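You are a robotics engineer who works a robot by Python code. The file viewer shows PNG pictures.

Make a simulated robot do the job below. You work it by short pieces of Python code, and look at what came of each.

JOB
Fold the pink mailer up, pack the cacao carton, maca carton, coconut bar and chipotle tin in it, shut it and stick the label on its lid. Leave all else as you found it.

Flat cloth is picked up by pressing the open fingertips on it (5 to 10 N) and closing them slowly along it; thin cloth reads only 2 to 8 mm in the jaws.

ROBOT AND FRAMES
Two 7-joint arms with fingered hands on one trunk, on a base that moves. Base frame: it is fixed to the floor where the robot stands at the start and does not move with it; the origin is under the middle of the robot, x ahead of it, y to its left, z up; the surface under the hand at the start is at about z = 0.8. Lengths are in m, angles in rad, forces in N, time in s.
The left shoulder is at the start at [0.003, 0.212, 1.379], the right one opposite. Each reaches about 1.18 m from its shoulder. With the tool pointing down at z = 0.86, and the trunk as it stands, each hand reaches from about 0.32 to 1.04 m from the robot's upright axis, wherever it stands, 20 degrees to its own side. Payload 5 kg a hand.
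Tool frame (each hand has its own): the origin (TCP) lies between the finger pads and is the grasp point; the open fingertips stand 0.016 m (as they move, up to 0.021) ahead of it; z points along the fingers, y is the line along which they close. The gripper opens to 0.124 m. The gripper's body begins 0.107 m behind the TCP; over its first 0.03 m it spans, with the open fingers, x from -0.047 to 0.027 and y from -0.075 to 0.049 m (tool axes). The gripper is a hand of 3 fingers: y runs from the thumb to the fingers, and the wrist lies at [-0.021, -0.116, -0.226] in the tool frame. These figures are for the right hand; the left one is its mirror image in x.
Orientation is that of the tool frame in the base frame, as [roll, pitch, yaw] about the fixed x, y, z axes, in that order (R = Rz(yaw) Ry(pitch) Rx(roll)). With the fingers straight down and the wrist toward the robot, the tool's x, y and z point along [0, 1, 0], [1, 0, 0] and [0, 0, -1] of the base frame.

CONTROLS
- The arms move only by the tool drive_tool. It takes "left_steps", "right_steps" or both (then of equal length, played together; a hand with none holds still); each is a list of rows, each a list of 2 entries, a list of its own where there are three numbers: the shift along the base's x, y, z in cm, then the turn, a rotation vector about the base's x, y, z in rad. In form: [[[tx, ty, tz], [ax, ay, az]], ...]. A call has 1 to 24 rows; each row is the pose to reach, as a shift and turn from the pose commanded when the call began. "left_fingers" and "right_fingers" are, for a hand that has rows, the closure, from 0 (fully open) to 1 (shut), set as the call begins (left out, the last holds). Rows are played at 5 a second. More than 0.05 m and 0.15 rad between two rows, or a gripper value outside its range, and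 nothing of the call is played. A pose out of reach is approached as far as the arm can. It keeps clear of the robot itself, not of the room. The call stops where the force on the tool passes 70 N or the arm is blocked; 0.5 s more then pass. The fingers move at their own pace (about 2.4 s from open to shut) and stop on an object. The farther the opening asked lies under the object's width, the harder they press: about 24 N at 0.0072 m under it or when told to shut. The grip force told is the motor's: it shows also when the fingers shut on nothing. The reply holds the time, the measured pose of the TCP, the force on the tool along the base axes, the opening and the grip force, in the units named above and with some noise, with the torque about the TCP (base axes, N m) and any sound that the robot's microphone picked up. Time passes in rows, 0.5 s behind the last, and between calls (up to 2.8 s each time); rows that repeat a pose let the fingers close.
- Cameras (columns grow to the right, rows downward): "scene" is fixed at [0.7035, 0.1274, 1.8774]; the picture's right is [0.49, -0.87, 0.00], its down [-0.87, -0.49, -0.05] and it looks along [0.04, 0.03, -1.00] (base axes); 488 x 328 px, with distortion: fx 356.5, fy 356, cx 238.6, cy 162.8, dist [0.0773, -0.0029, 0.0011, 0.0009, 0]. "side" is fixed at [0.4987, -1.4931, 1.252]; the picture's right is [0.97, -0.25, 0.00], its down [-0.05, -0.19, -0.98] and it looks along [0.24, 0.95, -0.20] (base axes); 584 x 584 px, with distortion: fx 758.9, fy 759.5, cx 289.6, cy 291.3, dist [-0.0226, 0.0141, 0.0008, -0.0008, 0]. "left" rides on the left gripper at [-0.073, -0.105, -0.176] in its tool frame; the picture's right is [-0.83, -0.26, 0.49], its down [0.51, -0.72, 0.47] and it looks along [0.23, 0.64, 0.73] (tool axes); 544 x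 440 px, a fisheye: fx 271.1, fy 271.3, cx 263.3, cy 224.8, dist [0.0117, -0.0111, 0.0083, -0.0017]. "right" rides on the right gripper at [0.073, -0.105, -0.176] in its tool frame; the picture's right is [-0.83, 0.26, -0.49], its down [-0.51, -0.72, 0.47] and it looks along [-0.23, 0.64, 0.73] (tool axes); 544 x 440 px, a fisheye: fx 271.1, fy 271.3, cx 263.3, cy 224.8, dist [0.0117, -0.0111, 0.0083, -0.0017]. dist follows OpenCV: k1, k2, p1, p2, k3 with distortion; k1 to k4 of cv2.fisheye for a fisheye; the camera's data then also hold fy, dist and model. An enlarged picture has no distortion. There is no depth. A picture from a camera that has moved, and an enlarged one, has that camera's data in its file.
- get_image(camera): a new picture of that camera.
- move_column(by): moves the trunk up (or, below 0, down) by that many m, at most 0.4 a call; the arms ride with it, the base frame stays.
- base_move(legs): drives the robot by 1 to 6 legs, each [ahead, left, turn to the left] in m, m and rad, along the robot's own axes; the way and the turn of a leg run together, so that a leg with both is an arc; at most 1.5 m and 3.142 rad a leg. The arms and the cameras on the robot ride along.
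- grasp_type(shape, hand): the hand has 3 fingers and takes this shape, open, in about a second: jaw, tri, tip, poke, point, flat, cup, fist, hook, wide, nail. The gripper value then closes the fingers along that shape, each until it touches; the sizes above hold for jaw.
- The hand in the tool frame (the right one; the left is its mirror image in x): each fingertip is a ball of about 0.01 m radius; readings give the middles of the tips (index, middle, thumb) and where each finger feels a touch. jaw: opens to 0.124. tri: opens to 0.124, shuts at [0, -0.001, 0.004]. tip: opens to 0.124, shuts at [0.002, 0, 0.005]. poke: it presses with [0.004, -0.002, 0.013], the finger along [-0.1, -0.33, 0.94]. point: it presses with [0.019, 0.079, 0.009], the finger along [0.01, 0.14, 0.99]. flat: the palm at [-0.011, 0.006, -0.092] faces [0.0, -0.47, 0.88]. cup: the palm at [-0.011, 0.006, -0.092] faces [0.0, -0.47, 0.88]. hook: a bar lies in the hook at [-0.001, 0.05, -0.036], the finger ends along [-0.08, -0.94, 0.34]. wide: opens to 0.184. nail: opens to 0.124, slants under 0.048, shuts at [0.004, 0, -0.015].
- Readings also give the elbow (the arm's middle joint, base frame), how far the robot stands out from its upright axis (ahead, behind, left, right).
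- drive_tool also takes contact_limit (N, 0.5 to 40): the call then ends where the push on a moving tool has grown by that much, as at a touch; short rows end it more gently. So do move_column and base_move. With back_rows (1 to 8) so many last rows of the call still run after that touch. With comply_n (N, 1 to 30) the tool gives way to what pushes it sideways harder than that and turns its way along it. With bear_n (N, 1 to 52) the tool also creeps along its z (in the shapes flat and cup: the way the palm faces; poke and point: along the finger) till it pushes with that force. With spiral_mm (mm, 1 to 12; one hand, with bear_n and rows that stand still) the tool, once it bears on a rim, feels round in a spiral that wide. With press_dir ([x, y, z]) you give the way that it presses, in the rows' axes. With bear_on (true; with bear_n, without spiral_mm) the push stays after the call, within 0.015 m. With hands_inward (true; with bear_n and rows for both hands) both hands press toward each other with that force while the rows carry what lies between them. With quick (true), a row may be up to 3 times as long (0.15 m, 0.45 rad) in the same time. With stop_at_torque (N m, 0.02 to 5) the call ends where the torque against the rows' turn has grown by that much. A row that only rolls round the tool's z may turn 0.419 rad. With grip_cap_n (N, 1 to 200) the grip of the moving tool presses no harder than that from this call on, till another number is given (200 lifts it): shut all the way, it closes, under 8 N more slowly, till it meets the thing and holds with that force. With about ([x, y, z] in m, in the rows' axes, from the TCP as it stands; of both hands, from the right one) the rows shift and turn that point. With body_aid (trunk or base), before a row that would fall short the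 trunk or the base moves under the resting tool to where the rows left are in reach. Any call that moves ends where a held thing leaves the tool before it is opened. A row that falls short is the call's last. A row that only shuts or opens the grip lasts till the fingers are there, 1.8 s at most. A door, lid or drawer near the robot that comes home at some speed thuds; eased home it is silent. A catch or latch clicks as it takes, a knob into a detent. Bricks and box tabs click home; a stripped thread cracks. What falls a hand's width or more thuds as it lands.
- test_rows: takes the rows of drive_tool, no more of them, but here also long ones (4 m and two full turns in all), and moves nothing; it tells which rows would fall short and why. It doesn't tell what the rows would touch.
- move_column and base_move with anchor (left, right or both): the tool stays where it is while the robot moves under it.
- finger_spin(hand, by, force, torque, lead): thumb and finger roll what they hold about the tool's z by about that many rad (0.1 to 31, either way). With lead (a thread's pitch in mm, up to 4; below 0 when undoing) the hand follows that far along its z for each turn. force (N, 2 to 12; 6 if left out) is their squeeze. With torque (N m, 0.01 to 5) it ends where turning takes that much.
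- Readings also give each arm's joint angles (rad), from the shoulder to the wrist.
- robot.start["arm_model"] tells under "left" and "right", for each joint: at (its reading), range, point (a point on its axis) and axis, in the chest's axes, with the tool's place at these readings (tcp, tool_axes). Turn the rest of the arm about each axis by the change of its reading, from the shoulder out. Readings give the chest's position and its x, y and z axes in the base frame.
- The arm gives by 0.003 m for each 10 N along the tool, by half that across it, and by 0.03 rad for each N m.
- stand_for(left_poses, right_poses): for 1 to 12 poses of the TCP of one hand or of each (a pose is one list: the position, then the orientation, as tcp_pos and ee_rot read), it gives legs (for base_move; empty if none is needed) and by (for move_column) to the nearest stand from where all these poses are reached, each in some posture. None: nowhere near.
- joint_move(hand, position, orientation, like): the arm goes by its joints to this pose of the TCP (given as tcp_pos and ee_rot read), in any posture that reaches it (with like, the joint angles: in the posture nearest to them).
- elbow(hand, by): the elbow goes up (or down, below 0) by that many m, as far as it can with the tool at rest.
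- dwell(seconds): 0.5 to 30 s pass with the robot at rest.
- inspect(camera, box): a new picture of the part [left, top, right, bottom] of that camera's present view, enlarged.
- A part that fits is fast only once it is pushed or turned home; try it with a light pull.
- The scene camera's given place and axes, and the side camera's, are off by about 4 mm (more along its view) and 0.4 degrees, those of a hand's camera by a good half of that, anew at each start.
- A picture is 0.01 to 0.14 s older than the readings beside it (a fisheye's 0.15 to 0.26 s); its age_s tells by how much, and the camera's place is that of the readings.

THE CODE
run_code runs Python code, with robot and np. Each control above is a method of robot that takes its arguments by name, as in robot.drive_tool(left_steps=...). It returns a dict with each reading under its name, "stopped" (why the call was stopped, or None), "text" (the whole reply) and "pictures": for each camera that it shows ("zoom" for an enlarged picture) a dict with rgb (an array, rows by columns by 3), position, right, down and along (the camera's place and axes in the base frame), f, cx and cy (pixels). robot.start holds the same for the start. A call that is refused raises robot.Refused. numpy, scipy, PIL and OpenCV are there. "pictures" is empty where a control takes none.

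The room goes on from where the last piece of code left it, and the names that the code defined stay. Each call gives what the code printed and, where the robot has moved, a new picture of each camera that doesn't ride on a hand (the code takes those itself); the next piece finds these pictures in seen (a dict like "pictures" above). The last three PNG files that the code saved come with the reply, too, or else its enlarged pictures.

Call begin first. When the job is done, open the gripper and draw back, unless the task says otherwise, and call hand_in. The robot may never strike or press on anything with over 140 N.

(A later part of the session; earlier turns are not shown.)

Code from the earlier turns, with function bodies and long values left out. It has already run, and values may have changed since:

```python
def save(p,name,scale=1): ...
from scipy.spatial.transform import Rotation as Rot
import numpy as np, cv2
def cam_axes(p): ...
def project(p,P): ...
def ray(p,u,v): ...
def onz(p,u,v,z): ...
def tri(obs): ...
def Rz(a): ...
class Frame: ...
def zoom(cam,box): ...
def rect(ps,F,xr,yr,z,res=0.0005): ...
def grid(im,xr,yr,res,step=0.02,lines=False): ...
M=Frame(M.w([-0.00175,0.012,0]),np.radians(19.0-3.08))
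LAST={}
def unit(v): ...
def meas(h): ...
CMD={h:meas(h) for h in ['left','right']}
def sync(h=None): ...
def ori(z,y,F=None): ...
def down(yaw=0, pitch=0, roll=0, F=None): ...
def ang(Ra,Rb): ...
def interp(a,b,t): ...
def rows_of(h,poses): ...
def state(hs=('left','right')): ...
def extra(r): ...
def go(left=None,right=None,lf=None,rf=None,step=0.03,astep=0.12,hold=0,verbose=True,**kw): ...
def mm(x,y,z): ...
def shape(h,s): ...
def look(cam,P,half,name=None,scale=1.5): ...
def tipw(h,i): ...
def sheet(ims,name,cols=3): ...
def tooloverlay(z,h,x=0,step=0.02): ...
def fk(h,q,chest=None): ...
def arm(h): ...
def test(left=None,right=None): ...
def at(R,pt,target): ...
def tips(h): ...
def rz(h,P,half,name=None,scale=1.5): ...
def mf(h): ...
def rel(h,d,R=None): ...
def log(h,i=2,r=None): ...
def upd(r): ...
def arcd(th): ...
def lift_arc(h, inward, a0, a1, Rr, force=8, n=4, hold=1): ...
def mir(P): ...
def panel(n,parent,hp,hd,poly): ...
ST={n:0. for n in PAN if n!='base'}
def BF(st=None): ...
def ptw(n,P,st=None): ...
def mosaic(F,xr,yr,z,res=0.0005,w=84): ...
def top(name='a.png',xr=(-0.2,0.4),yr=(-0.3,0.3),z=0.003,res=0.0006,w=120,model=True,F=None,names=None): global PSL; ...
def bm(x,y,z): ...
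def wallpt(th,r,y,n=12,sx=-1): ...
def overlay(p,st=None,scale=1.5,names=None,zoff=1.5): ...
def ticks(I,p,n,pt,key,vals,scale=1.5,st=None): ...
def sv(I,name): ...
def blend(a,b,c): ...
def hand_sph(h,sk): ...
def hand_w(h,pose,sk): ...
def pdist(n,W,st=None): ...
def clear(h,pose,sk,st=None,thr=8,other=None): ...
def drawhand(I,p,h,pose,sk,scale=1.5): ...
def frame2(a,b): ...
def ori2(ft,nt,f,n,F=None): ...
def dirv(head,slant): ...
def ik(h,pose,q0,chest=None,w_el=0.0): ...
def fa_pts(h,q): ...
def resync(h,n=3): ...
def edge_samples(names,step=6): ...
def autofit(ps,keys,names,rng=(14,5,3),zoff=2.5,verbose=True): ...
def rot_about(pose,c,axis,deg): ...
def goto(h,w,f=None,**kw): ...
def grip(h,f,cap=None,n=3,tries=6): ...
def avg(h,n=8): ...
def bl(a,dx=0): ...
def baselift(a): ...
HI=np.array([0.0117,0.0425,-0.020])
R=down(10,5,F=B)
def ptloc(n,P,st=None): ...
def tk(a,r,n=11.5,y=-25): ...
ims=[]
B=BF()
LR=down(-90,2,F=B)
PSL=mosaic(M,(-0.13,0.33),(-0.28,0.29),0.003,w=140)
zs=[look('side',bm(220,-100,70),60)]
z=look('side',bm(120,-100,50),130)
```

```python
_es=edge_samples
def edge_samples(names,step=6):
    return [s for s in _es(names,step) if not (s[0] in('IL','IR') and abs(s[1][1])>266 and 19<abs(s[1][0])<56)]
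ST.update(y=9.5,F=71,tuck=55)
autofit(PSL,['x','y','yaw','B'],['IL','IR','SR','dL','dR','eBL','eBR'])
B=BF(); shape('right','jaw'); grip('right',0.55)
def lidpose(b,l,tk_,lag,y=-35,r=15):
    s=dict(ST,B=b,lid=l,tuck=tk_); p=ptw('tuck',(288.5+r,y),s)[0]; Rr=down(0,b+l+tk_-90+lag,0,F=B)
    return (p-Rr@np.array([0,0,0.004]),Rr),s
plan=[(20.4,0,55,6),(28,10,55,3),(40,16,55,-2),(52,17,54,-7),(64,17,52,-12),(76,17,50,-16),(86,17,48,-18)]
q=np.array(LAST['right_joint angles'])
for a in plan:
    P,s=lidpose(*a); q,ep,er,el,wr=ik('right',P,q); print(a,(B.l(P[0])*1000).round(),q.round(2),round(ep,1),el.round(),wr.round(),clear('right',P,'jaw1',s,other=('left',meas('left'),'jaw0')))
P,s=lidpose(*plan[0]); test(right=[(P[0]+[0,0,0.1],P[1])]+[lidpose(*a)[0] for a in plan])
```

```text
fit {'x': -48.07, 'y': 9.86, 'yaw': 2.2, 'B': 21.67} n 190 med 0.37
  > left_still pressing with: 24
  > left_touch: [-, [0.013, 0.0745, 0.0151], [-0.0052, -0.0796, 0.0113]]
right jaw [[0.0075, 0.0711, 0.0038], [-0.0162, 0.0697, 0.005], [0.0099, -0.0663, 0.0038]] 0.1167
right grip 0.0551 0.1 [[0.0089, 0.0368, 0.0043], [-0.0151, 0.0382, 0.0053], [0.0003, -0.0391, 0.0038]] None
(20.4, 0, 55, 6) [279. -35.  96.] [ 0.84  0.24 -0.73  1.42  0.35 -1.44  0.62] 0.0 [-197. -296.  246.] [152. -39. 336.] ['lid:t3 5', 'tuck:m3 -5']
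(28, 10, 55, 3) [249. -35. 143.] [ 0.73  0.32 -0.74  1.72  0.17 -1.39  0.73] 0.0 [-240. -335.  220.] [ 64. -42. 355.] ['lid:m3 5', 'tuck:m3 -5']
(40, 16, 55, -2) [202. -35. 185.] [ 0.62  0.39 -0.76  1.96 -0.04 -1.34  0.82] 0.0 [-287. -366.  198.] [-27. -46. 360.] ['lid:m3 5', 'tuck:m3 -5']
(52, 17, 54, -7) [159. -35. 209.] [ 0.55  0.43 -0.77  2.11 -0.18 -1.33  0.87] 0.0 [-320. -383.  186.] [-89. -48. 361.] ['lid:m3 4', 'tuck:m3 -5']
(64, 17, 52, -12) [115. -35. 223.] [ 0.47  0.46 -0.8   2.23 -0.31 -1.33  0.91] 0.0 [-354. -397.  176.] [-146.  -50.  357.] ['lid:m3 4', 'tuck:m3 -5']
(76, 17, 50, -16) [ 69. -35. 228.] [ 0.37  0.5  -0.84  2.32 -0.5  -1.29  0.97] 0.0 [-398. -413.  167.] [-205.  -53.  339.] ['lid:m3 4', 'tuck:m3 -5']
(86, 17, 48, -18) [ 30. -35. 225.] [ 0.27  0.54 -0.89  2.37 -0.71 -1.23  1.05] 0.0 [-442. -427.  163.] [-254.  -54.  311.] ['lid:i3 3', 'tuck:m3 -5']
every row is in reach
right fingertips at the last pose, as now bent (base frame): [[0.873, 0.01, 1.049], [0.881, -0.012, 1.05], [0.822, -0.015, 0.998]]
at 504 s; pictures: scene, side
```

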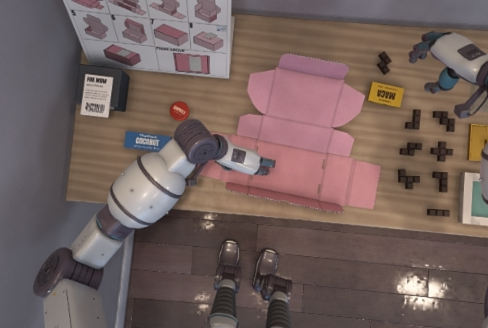

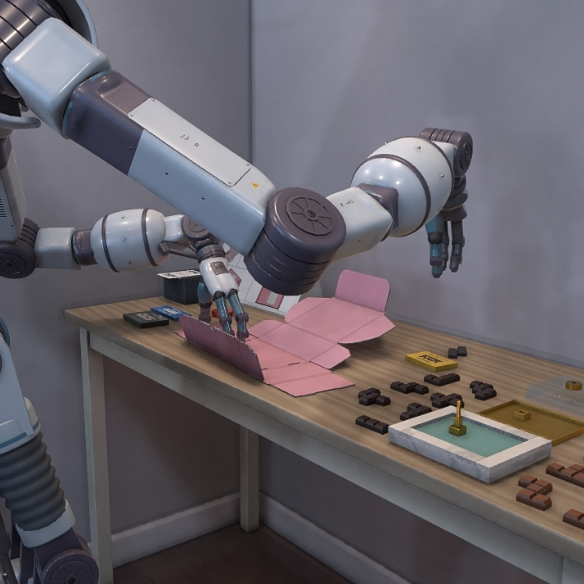

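```python
plan[0]=(21.2,0,55,6); P,s=lidpose(*plan[0])
goto('right',[(bm(275,-120,210),down(10,-5,F=B)),(P[0]-P[1][:,2]*0.1,P[1]),(P[0]-P[1][:,2]*0.05,P[1])]); goto('right',P,step=0.012)
grip('right',1.0,cap=12); log('right')
ims=[]
for a in plan[1:5]:
    P,s=lidpose(*a); go(right=P,step=0.01,hold=2,verbose=False); log('right'); ST.update(B=a[0],lid=a[1],tuck=a[2])
    ims.append(overlay(look('side',bm(150,-100,110),100),scale=1,names=['B','lid','tuck','base','eBR','dR']))
sheet(ims,'a.png',2)
```

```text
right grip 0.005 12.5 [[0.0081, 0.0115, 0.0044], [-0.0152, 0.0126, 0.0039], [0.0002, -0.006, 0.0021]] [[0.0076, 0.004, 0.0028], [-0.0147, 0.0043, 0.0031], [0.0, 0.0009, 0.003]]
tip [223.7 -14.3  96.4] cmd-meas [ 1.  -0.1  0.8] F [-1.3  0.1 -0.1] touch [[0.0076, 0.004, 0.0028], [-0.0147, 0.0043, 0.0031], [0.0, 0.0009, 0.003]] 
tip [195.2 -14.2 140.8] cmd-meas [-0.3 -0.6 -0.1] F [ 0.3  0.8 -0.1] touch [[0.008, 0.0039, 0.003], [-0.0159, 0.0047, 0.003], [0.0012, 0.0011, 0.0031]] 
tip [148.1 -15.5 181. ] cmd-meas [ 1.1 -1.   0.1] F [1.2 2.6 1.2] touch [[0.0076, 0.005, 0.0043], [-0.0166, 0.0043, 0.0037], [-0.0002, 0.0016, 0.0023]] 
tip [106.1 -17.2 203.6] cmd-meas [ 0.6 -1.3 -1.1] F [1.6 1.6 1.6] touch [[0.0081, 0.005, 0.0058], [-0.0152, 0.0035, 0.0053], [-0.0002, 0.0008, 0.0024]] 
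tip [ 62.6 -18.7 216.6] cmd-meas [ 0.4 -1.6 -0.2] F [1.4 1.8 2.2] touch [[0.0079, 0.0028, 0.005], [-0.0146, 0.0035, 0.0048], [-0.0001, 0.0009, 0.001]]
at 532 s; pictures: scene, side, a.png
```

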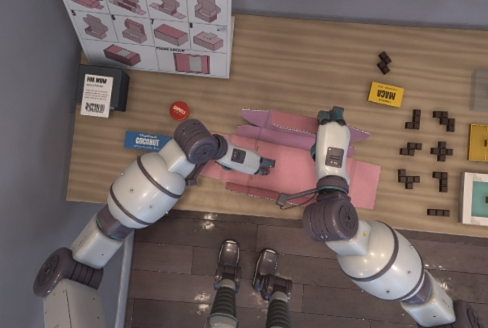

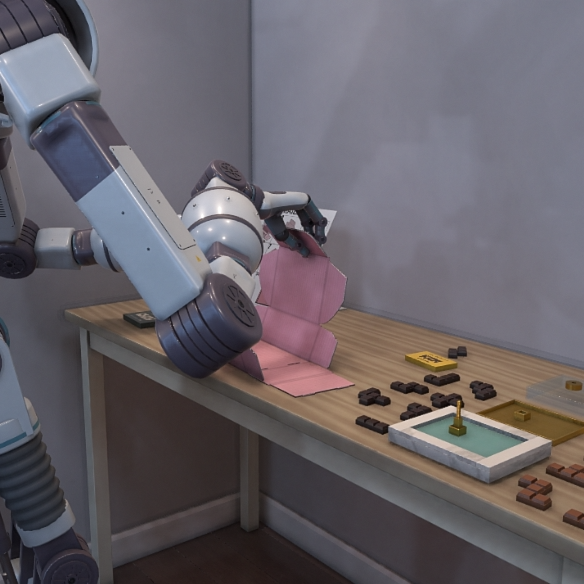

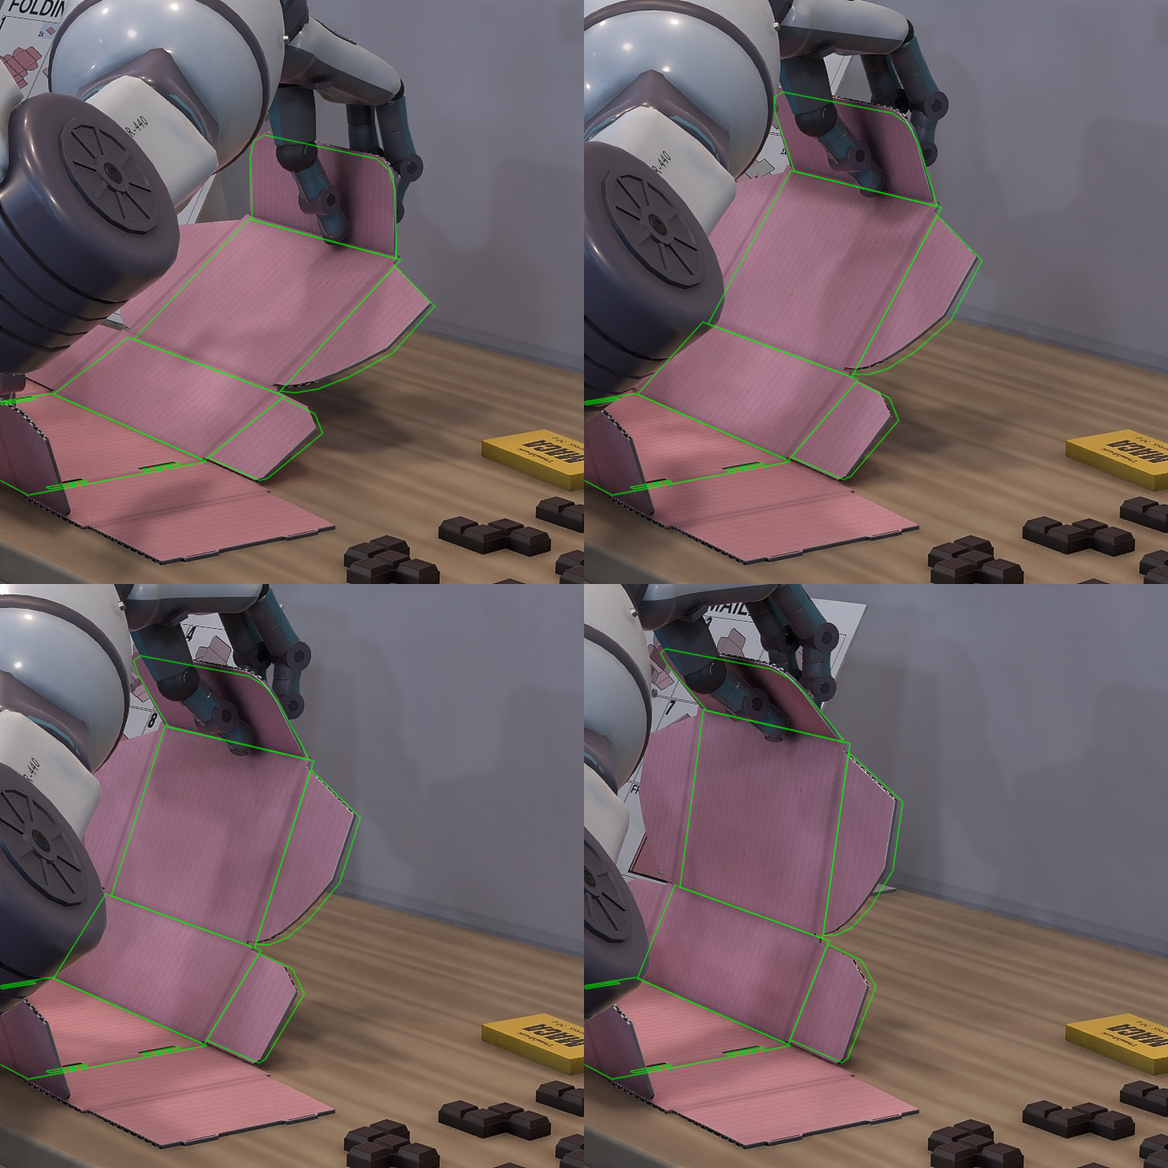

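```python
ims=[]
for a in [(80,12,52,-14),(92,12,52,-18)]:
    P,s=lidpose(*a); go(right=P,step=0.01,hold=2,verbose=False); log('right'); ST.update(B=a[0],lid=a[1],tuck=a[2])
arm('right'); ims.append(overlay(look('side',bm(100,-100,110),100),scale=1,names=['B','lid','tuck','base','eBR','dR']))
for a in [(80,8,53,-12),(70,4,54,-6),(62,0,55,-3)]:
    P,s=lidpose(*a); go(right=P,step=0.01,verbose=False); ST.update(B=a[0],lid=a[1],tuck=a[2])
log('right'); grip('right',0.55,cap=200)
go(right=(P[0]-P[1][:,2]*0.09,P[1]),step=0.015,verbose=False)
goto('right',[(bm(120,-150,300),down(20,15,F=B)),(bm(120,-300,250),down(50,10,F=B))])
z=look('side',bm(100,-100,110),100); ims.append(ticks(overlay(z,scale=1,names=['B','lid','tuck','base','eBR','dR']),z,'eBR',(131,-172),'B',range(50,75,5),scale=1))
sheet(ims,'a.png',2)
```

```text
tip [ 13.4 -23.  221. ] cmd-meas [0.9 0.9 0.5] F [ 0.3  1.7 -0.2] touch [[0.0088, 0.0037, 0.0053], [-0.0156, 0.0034, 0.0053], [0.0008, 0.0, 0.0021]] 
tip [-33.6 -23.1 214.2] cmd-meas [ 1.9 -0.7 -0.3] F [0.7 1.3 0.5] touch [[0.0083, 0.0042, 0.0049], [-0.0151, 0.0039, 0.0064], [0.0014, 0.0002, 0.002]] 
right elbow [-441. -448.  174.] wrist [-273.  -54.  286.]
tip [111.7 -17.8 204.5] cmd-meas [ 0.1 -0.1 -0.5] F [-0.7  0.8 -2. ] touch [[0.0085, 0.0035, 0.0031], [-0.0157, 0.0028, 0.0037], [0.0006, 0.0001, 0.0024]] 
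right grip 0.0563 0.1 [[0.0089, 0.0379, 0.0046], [-0.0151, 0.0379, 0.0044], [0.0002, -0.0386, 0.0043]] None
at 557 s; pictures: scene, side, a.png
```

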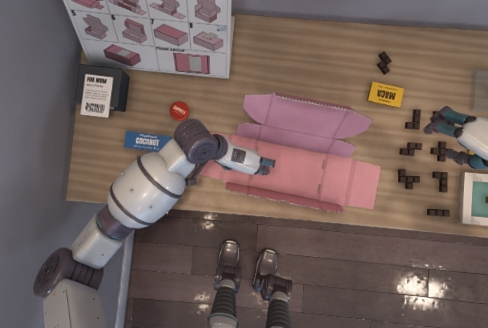

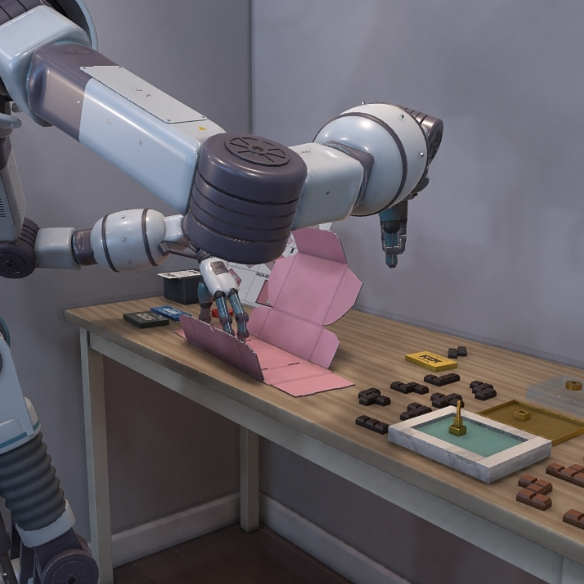

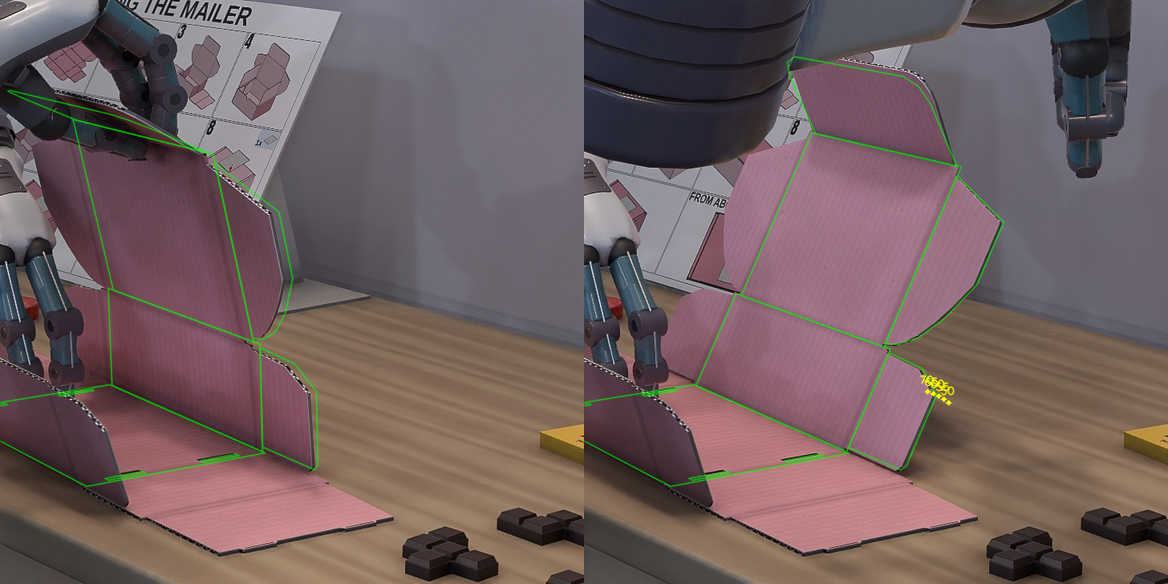

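```python
ST.update(B=64,lid=-1,tuck=53)
PT=np.array([0.019,0.079,-0.001])
def roty(deg): return Rot.from_rotvec(B.wv([0,1,0])*np.radians(deg)).as_matrix()
def backpose(b,hd=105,pi=14,y=-78,r=63,lean=None):
    Rr=roty(max(90-b,0) if lean is None else lean)@down(hd,pi,F=B); return at(Rr,PT,wallpt(b,r,y,12,sx=1))
LH=(bm(-35-51,55+51,17),down(-45,-4,F=B))
q=np.array(LAST['right_joint angles'])
for b in [55,64,80,95,110,123]:
    s=dict(ST,B=max(b,64)); P=backpose(b); q,ep,er,el,wr=ik('right',P,q); print(b,q.round(2),round(ep,1),el.round(),wr.round(),clear('right',P,'point',s),'L',clear('left',LH,'jaw0',s,thr=15))
print(ik('left',LH,np.array(LAST['left_joint angles'])))
```

```text
55 [ 1.02  0.2  -0.67  0.39  1.62 -1.92 -1.53] 0.0 [-142. -280.  310.] [ 262. -281.  128.] ['table:m2 16'] L ['base:m3 -6', 'eFL:t1 14', 'table:m3 -3']
64 [ 0.89  0.32 -0.63  0.77  1.63 -1.83 -1.44] 0.0 [-186. -334.  272.] [ 240. -282.  162.] ['B:i3 1', 'lid:i2 3', 'dR:i2 5'] L ['base:m3 -6', 'eFL:t1 14', 'table:m3 -3']
80 [ 0.75  0.43 -0.57  1.15  1.59 -1.68 -1.45] 0.0 [-242. -387.  242.] [ 188. -284.  212.] ['B:i3 1', 'lid:i2 3', 'dR:i2 5'] L ['base:m3 -6', 'eFL:t1 14', 'table:m3 -3']
95 [ 0.66  0.49 -0.53  1.36  1.55 -1.58 -1.48] 0.0 [-280. -416.  229.] [ 143. -286.  236.] ['B:i3 1', 'lid:i3 4', 'dR:i2 7'] L ['base:m3 -6', 'eFL:t1 14', 'table:m3 -3']
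110 [ 0.62  0.51 -0.52  1.41  1.55 -1.58 -1.46] 0.0 [-294. -424.  224.] [ 127. -286.  236.] ['B:i3 1', 'lid:i3 7'] L ['base:m3 -6', 'eFL:t1 14', 'table:m3 -3']
123 [ 0.59  0.53 -0.52  1.45  1.55 -1.57 -1.45] 0.0 [-306. -430.  220.] [ 113. -287.  232.] ['B:i3 0'] L ['base:m3 -6', 'eFL:t1 14', 'table:m3 -3']
(array([-0.0763,  0.3572, -0.2791,  2.2269,  0.4613, -1.3678, -0.2778]), np.float64(0.00025651906469037017), np.float64(1.5314441528735126e-05), array([-584.1909,  374.4624,  130.2806]), array([-196.6777,  195.9183,  249.9716]))
at 557 s; pictures: none, as the robot has not moved
```

```python
go(left=rel('left',[0,0,12]),step=0.004,verbose=False); resync('left')
LH=down(-45,-4,F=B)
goto('left',[rel('left',[0,0,90]),(bm(-84,106,110),LH),(bm(-84,106,40),LH)])
r=go(left=(bm(-84,106,12),LH),step=0.003,contact_limit=3,verbose=False)
r=go(left=(None,None),hold=10,bear_n=24,bear_on=True); tips('left')
grip('right',0.0); shape('right','point'); upd(robot.dwell(seconds=1.5)); PT=np.array(LAST['right_fingertips'][0]); print(PT)
PSL=mosaic(M,(-0.13,0.2),(-0.28,0.29),0.003,w=140)
autofit(PSL,['x','y','yaw','B'],['IL','IR','SR','eBL','eBR']); B=BF()
P1=backpose(55,hd=110,lean=25); fd=P1[1]@unit([0,0.6,0.8])
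path=[(P1[0]-fd*0.17+B.wv([0.02,0,0]),P1[1]),(P1[0]-fd*0.08+B.wv([0.01,0,0]),P1[1]),P1]
for P in path: print(clear('right',P,'point',thr=15))
test(right=path)
```

```text
> left_mean force: [-2.42, 1.6, 19.74]
  > left_still pressing with: 24
  > left_touch: [-, [0.0108, 0.0741, 0.016], -]
  > right_mean force: [-0.08, 0.06, 0.1]
left M [-136.   111.9   20.2] err [0. 0. 0.] 0.000 F [-3.2  2.4 24.1] w 0.1187 g 0.0 q [-0.03  0.56 -0.42  2.25  0.49 -1.2  -0.08]
left tips M [[-89.7, 57.6, 14.6], [-73.2, 74.8, 14.2], [-189.1, 162.0, 19.4]]
right grip 0.1233 0.2 [[0.0088, 0.0709, 0.0036], [-0.016, 0.0725, 0.0055], [0.0004, -0.0723, 0.0023]] None
  > left_still pressing with: 24
  > left_touch: [-, [0.0106, 0.0747, 0.016], -]
right point [[0.0187, 0.0814, -0.0024], [-0.0137, -0.0089, -0.0669], [0.0274, 0.0449, -0.0262]] 0.0
[ 0.0185  0.078  -0.0008]
fit {'x': -48.18, 'y': 9.71, 'yaw': 2.15, 'B': 66.14} n 120 med 0.3
[]
[]
['B:i3 12', 'table:m2 23']
right hand would fall short: row 1, 2 (row 1: the arm is stretched; short by 0.034 m and 0.175 rad; another posture of the arm reaches the last pose; with body_aid the robot looks for a place from which the rows are in reach)
right fingertips at the last pose, as now bent (base frame): [[0.941, -0.021, 0.848], [1.042, -0.075, 0.864], [0.974, -0.058, 0.863]]
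at 580 s; pictures: scene, side, 564_zoom.png, 565_zoom.png, 566_zoom.png
```

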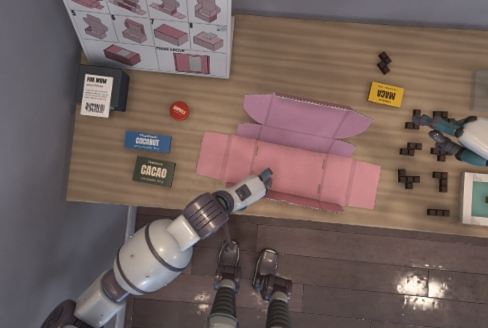

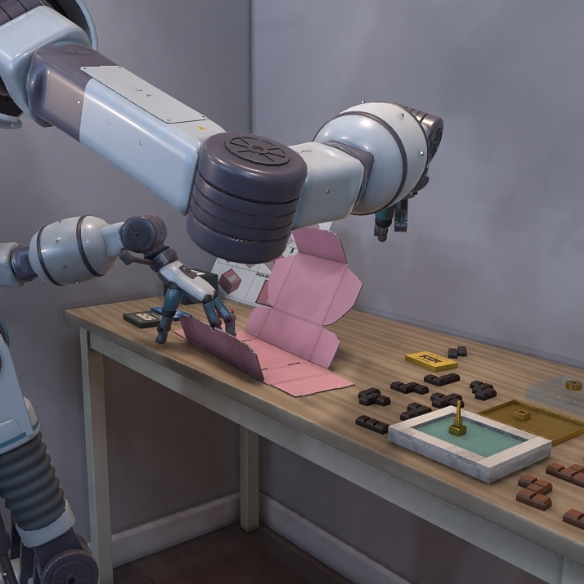

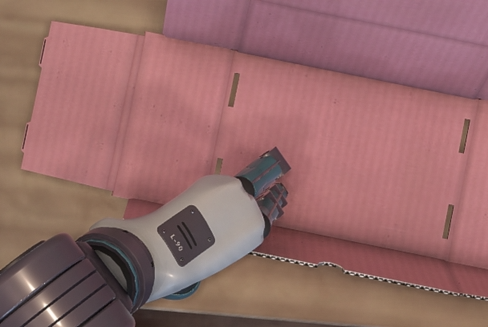

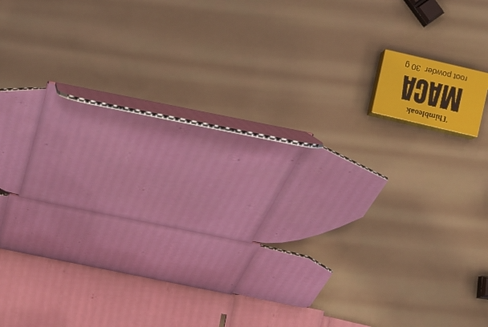

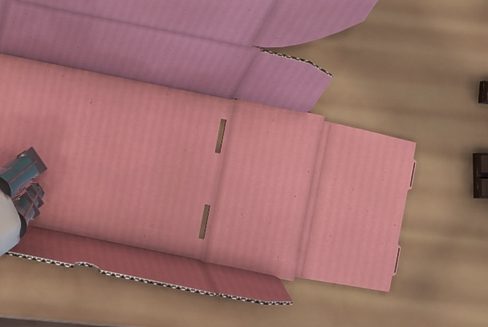

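```python
def rp(hd,lean,tip,pi=14): return at(roty(lean)@down(hd,pi,F=B),PT,bm(*tip))
path=[rp(75,10,(110,-230,150)),rp(88,18,(120,-215,85)),rp(97,22,(128,-150,60)),backpose(56,hd=105,lean=23)]
ok=True
for a,b in zip([CMD['right']]+path[:-1],path):
    print([clear('right',interp(a,b,t),'point',thr=8) for t in (0.33,0.66,1)])
r=test(right=path)
if 'every row' in r['text']:
    goto('right',path[:2]); arm('right'); goto('right',path[2:],step=0.015); arm('right'); log('right',0)
    ims=[look('side',bm(100,-100,110),100)]
    for seg in [(64,72,80),(88,96,104)]:
        go(right=[backpose(b,hd=106) for b in seg],step=0.008,hold=2,verbose=False); log('right',0); ST['B']=seg[-1]
        ims.append(overlay(look('side',bm(70,-100,110),100),scale=1,names=['B','lid','tuck','base','eBR','dR']))
    sheet(ims,'a.png')
```

```text
[[], [], []]
[[], [], []]
[[], [], []]
[[], [], []]
every row is in reach
right fingertips at the last pose, as now bent (base frame): [[0.94, -0.022, 0.849], [1.036, -0.083, 0.87], [0.97, -0.06, 0.866]]
right elbow [-263. -494.  301.] wrist [ 172. -441.  238.]
right elbow [-179. -356.  290.] wrist [ 240. -281.  166.]
tip [ 72.6 -62.4  47.4] cmd-meas [-1.7 -1.5 -0.5] F [0.2 0.  0. ] touch None 
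tip [ 51.5 -63.3  60.3] cmd-meas [-2.3 -1.1  0.6] F [ 1.  -0.1 -0.4] touch [[0.0269, 0.0799, 0.0002], None, None] 
tip [ 24.8 -66.2  64.2] cmd-meas [-2.1  0.6  1. ] F [ 3.4 -0.6 -0.3] touch [[0.0252, 0.0851, 0.0081], None, None]
at 593 s; pictures: scene, side, a.png
```

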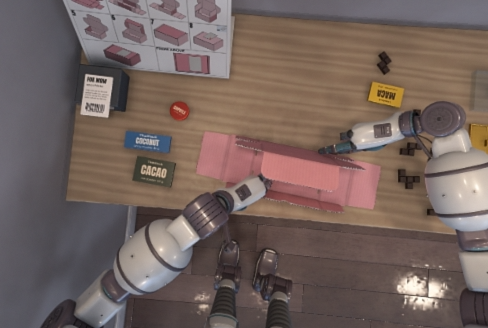

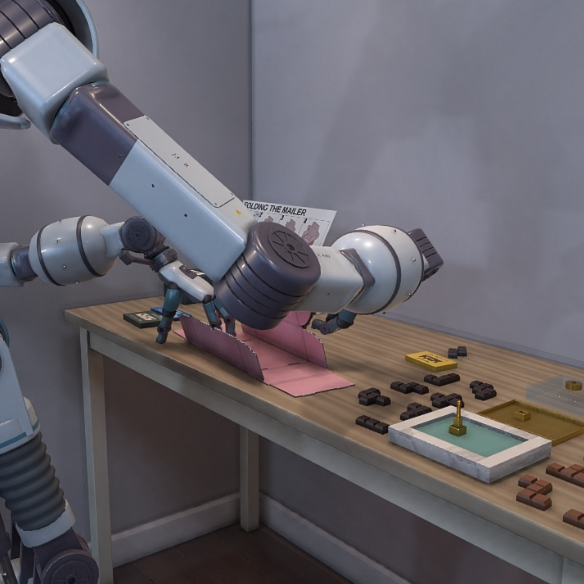

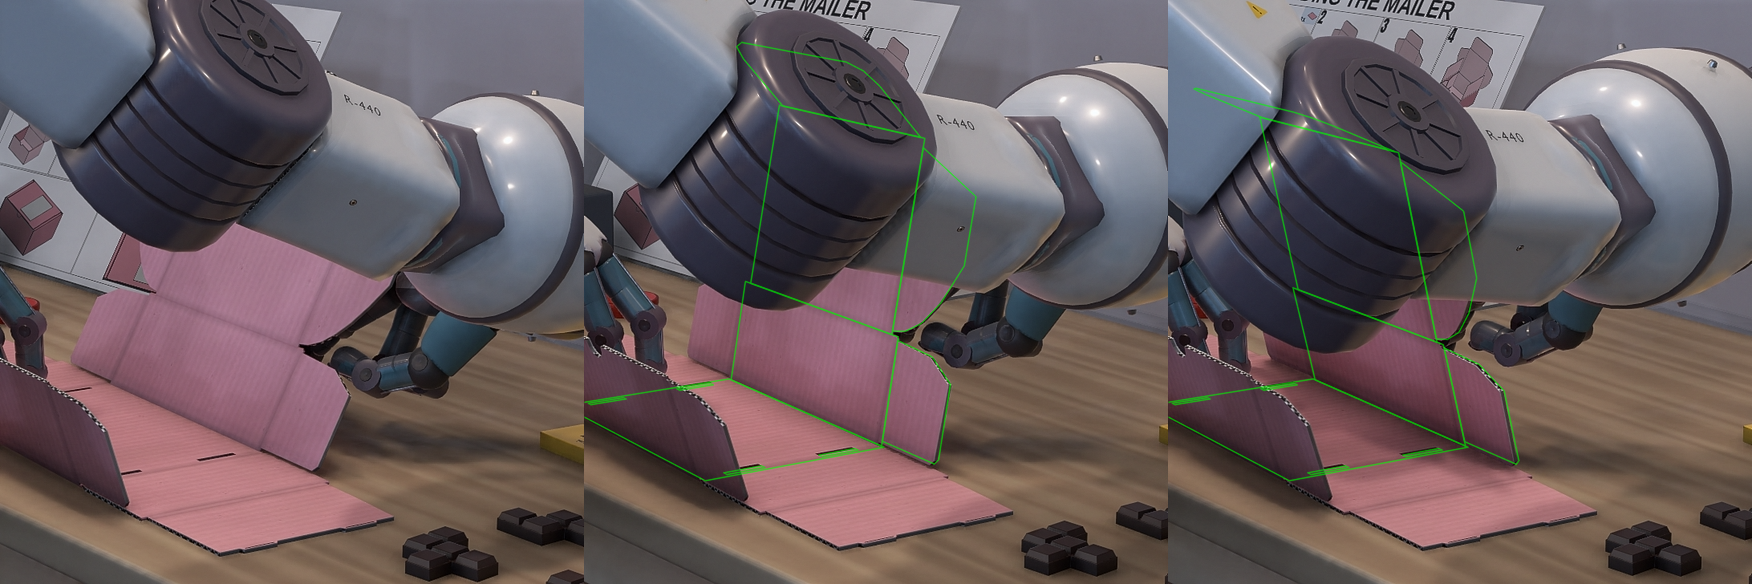

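```python
go(right=[backpose(b,hd=106) for b in (109,114,119)],step=0.008,hold=2,verbose=False); log('right',0); ST['B']=119
z=look('side',bm(60,-140,40),35); I1=ticks(overlay(z,scale=1,names=['B','eBR','SR']),z,'eBR',(131,-172),'B',range(105,130,5),scale=1)
go(right=[backpose(b,hd=106) for b in (110,100,90,80,74)],step=0.008,hold=2,verbose=False); log('right',0); ST['B']=88
z=look('side',bm(60,-140,40),35); I2=ticks(overlay(z,scale=1,names=['B','eBR','SR']),z,'eBR',(131,-172),'B',range(75,100,5),scale=1)
sheet([I1,I2],'a.png',2)
```

```text
tip [  8.6 -64.6  61.1] cmd-meas [-2.9 -1.1 -0. ] F [ 3.4 -0.1  0.4] touch [[0.0251, 0.0862, 0.007], None, None] 
tip [ 55.2 -62.5  57.6] cmd-meas [-1.3 -1.5 -0.2] F [ 0.2 -0.5 -0.2] touch None
at 597 s; pictures: scene, side, a.png
```

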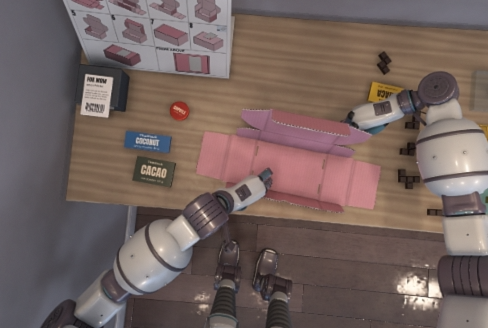

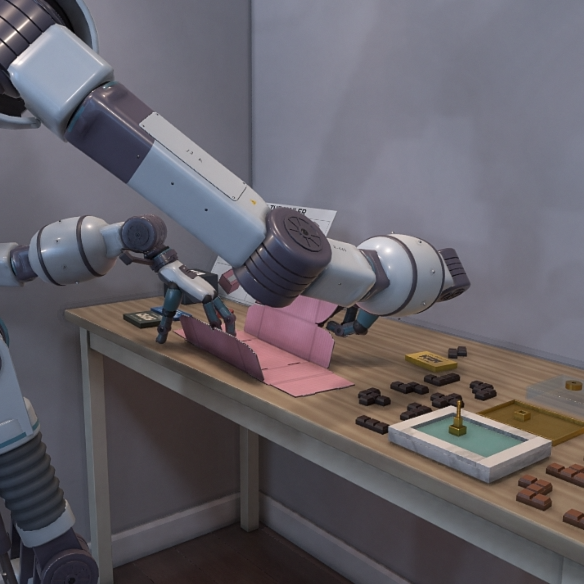

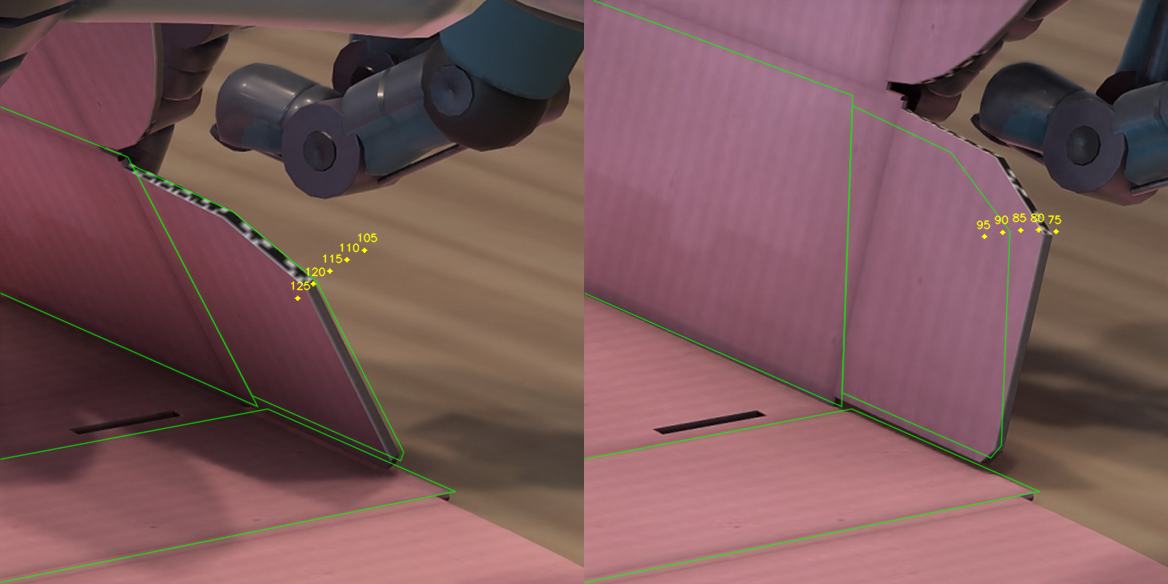

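```python
def ear_ticks(b,rng):
    ST['B']=b; z=look('side',bm(60,-140,40),35); return ticks(overlay(z,scale=1,names=['B','eBR','SR']),z,'eBR',(131,-172),'B',rng,scale=1)
go(right=[backpose(b,hd=106) for b in (82,90,100,110,117,123)],step=0.008,hold=2,verbose=False); log('right',0)
for i in range(3):
    upd(robot.dwell(seconds=3)); log('right',0)
I1=ear_ticks(123,range(105,135,5)); print(LAST['left_touch'])
for b in (112,102,94,88,82,76):
    go(right=backpose(b,hd=106),step=0.003,hold=4,verbose=False); print(b,end=' '); log('right',0)
I2=ear_ticks(85,range(75,100,5))
sheet([I1,I2],'a.png',2)
```

```text
tip [  4.  -66.5  58.3] cmd-meas [-2.6  0.6  1.5] F [ 3.5 -0.9  0.6] touch [[0.0258, 0.0858, 0.0069], None, None] 
tip [  4.4 -65.2  59.4] cmd-meas [-2.1 -1.9  0.3] F [1.9 0.2 1.1] touch [[0.0247, 0.0846, 0.0079], None, None] 
tip [  4.6 -65.5  59.3] cmd-meas [-2.4 -1.6  0.4] F [1.7 0.1 1.3] touch [[0.0248, 0.0851, 0.0076], None, None] 
tip [  3.5 -63.9  59.7] cmd-meas [-2.2 -1.8  0.4] F [ 1.5 -0.2  0.9] touch [[0.0253, 0.0851, 0.0069], None, None] 
[None, [0.0116, 0.0752, 0.0161], None]
112 tip [ 15.9 -64.3  64. ] cmd-meas [-2.9 -1.  -0.4] F [ 1.  -0.3  0.6] touch [[0.0248, 0.086, 0.0074], None, None] 
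102 tip [ 26.6 -64.1  63.9] cmd-meas [-2.7 -0.9  0.9] F [ 0.1 -0.1 -0.5] touch None 
94 tip [ 35.4 -65.   63.9] cmd-meas [-2.6  0.3  0.4] F [-0.2 -0.3 -0.2] touch None 
88 tip [ 42.6 -64.   63.8] cmd-meas [-3.2 -0.4 -0.8] F [ 0.   0.1 -0. ] touch None 
82 tip [ 47.5 -63.7  62.5] cmd-meas [-1.8 -0.5 -0.9] F [ 0.  -0.1 -0.1] touch None 
76 tip [ 54.3 -63.2  59.3] cmd-meas [-2.4 -0.8 -0.1] F [-0.1  0.1  0.2] touch None
at 619 s; pictures: scene, side, a.png
```

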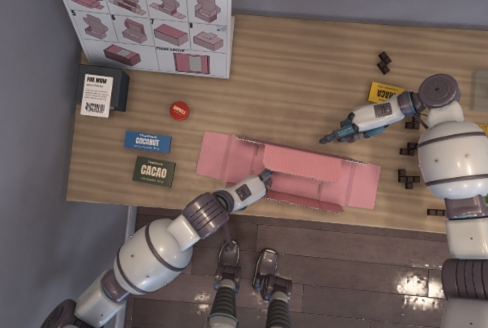

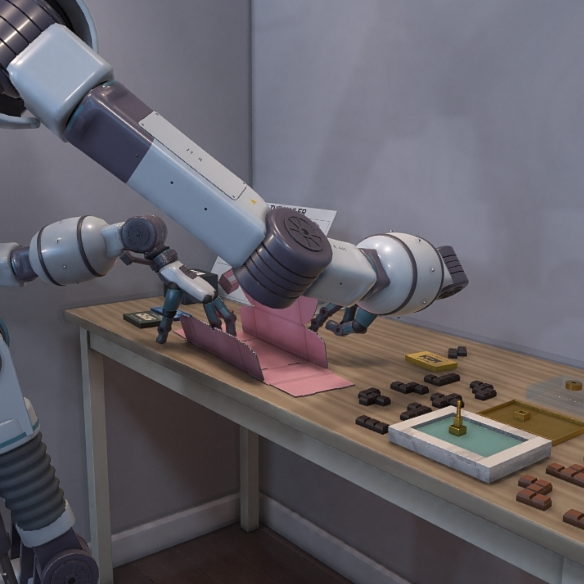

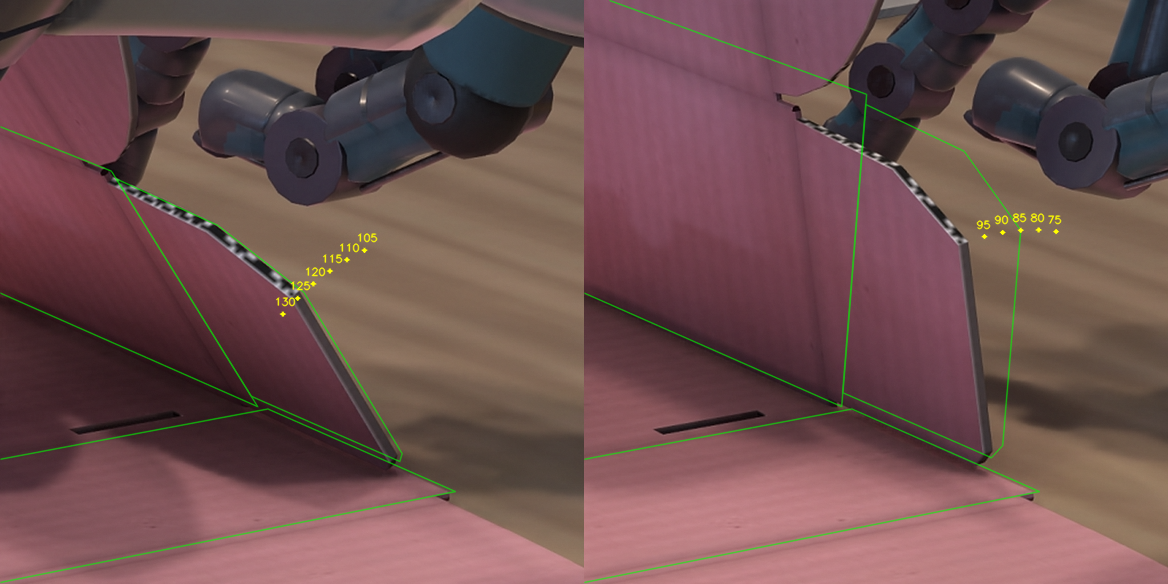

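```python
ST.update(B=99,lid=0)
def check(h,path,sk,other=None,thr=8,st=None,n=4):
    out=[]
    for a,b in zip([CMD[h]]+path[:-1],path):
        c=[clear(h,interp(a,b,t),sk,st,thr=thr,other=other) for t in np.linspace(0,1,n+1)[1:]]
        out.append([x for x in c if x])
    print('clear:',out); return out
def backin(b,hd=45,y=-50,r=60): return at(down(hd,12,F=B),PT,wallpt(b,r,y,-12,sx=1))
path=[rp(97,12,(115,-150,75)),rp(88,10,(110,-225,100)),rp(70,0,(40,-235,130)),rp(50,0,(10,-120,110),12),backin(115)]
check('right',path,'point',other=('left',meas('left'),'jaw0'))
r=test(right=path+[backin(66)])
if 'every row' in r['text']:
    goto('right',path); arm('right')
    go(right=[backin(b) for b in (105,95,85,75,67)],step=0.006,hold=2,verbose=False); log('right',0)
    for i in range(2): upd(robot.dwell(seconds=3)); log('right',0)
    I1=ear_ticks(67,range(55,85,5))
    go(right=[backin(b) for b in (75,85,95,108)],step=0.003,hold=4,verbose=False); log('right',0)
    I2=ear_ticks(88,range(75,105,5)); sheet([I1,I2],'a.png',2)
```

```text
clear: [[], [], [], [], []]
every row is in reach
right fingertips at the last pose, as now bent (base frame): [[0.903, -0.003, 0.86], [0.888, -0.107, 0.911], [0.879, -0.043, 0.883]]
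right elbow [-475. -533.  233.] wrist [-143. -239.  230.]
tip [ 34.6 -36.5  60.7] cmd-meas [ 1.4  0.4 -0.2] F [-1.2  0.  -0.2] touch [[0.0144, 0.0868, 0.0071], None, None] 
tip [ 36.2 -35.9  61.4] cmd-meas [ 1.4  0.5 -0.3] F [-0.9 -0.2  0.2] touch [[0.0139, 0.0878, 0.0075], None, None] 
tip [ 34.8 -37.3  60.6] cmd-meas [ 1.2  0.4 -0.2] F [-0.7  0.   0.2] touch [[0.0137, 0.0862, 0.0072], None, None] 
tip [ -6.4 -39.3  54.4] cmd-meas [ 0.2  0.9 -0.7] F [ 0.1 -0.1 -0.4] touch None
at 638 s; pictures: scene, side, a.png
```

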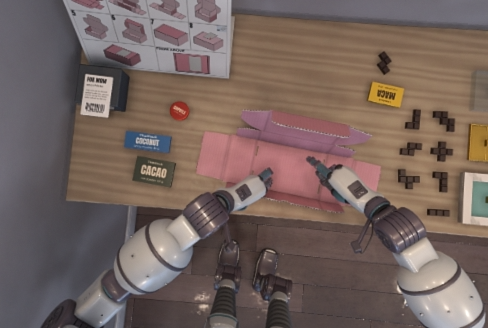

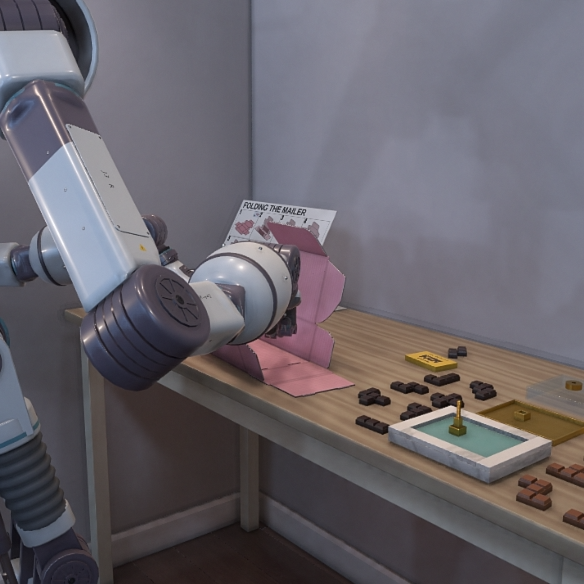

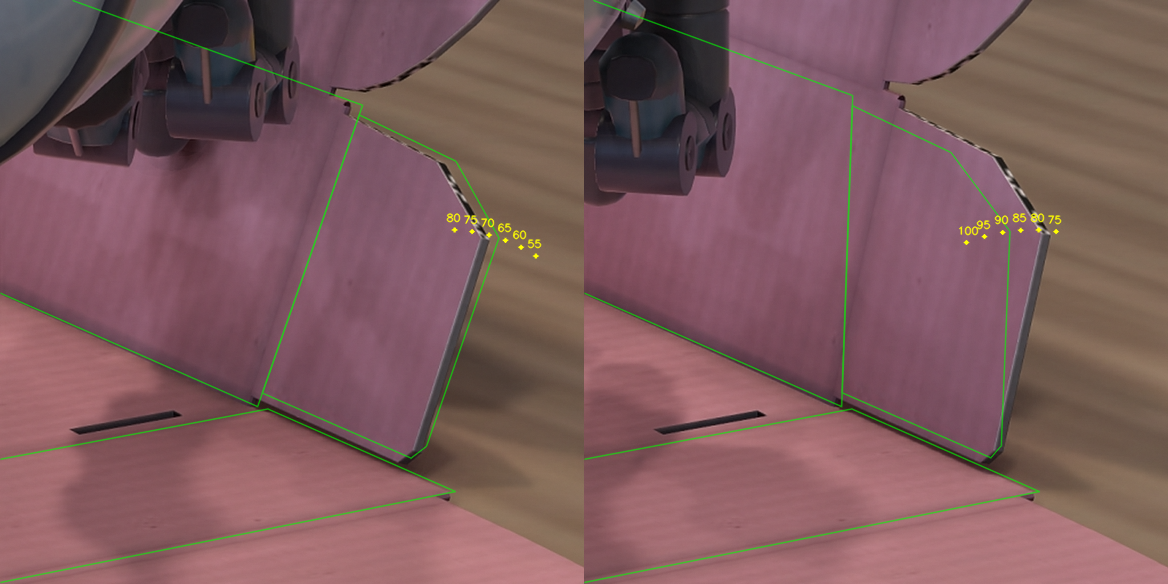

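```python
def angle_fit(key,names,P,half=45,rng=(14,6,3)):
    z=look('side',P,half); autofit([z],[key],names,rng=rng,zoff=1.5); return z
ST.update(B=77.5)
path=[rp(50,0,(10,-120,110),12),rp(70,0,(40,-235,130)),rp(88,14,(115,-225,100)),rp(97,16,(122,-150,70)),backpose(68,hd=106,lean=16)]
check('right',path,'point',other=('left',meas('left'),'jaw0'))
goto('right',path); ims=[]
for tgt,dw in [(98,0),(106,1)]:
    go(right=[backpose(b,hd=106) for b in np.arange(76,tgt+1,7.5)]+[backpose(tgt,hd=106)],step=0.006,hold=2,verbose=False)
    if dw: upd(robot.dwell(seconds=dw))
    log('right',0)
    go(right=[backpose(b,hd=106) for b in (92,84,74)],step=0.003,hold=2,verbose=False)
    ims.append(ear_ticks(88,range(75,105,5)))
sheet(ims,'a.png',2)
```

```text
clear: [[], [], [], [], []]
tip [ 29.4 -65.5  64.9] cmd-meas [-0.4  2.   0.7] F [ 1.  -0.1 -0.2] touch [[0.0253, 0.0856, 0.0069], None, None] 
tip [ 20.8 -66.3  63.4] cmd-meas [-0.5  0.4  2. ] F [ 1.1 -0.   0.4] touch [[0.0263, 0.0858, 0.0069], None, None]
at 656 s; pictures: scene, side, a.png
```

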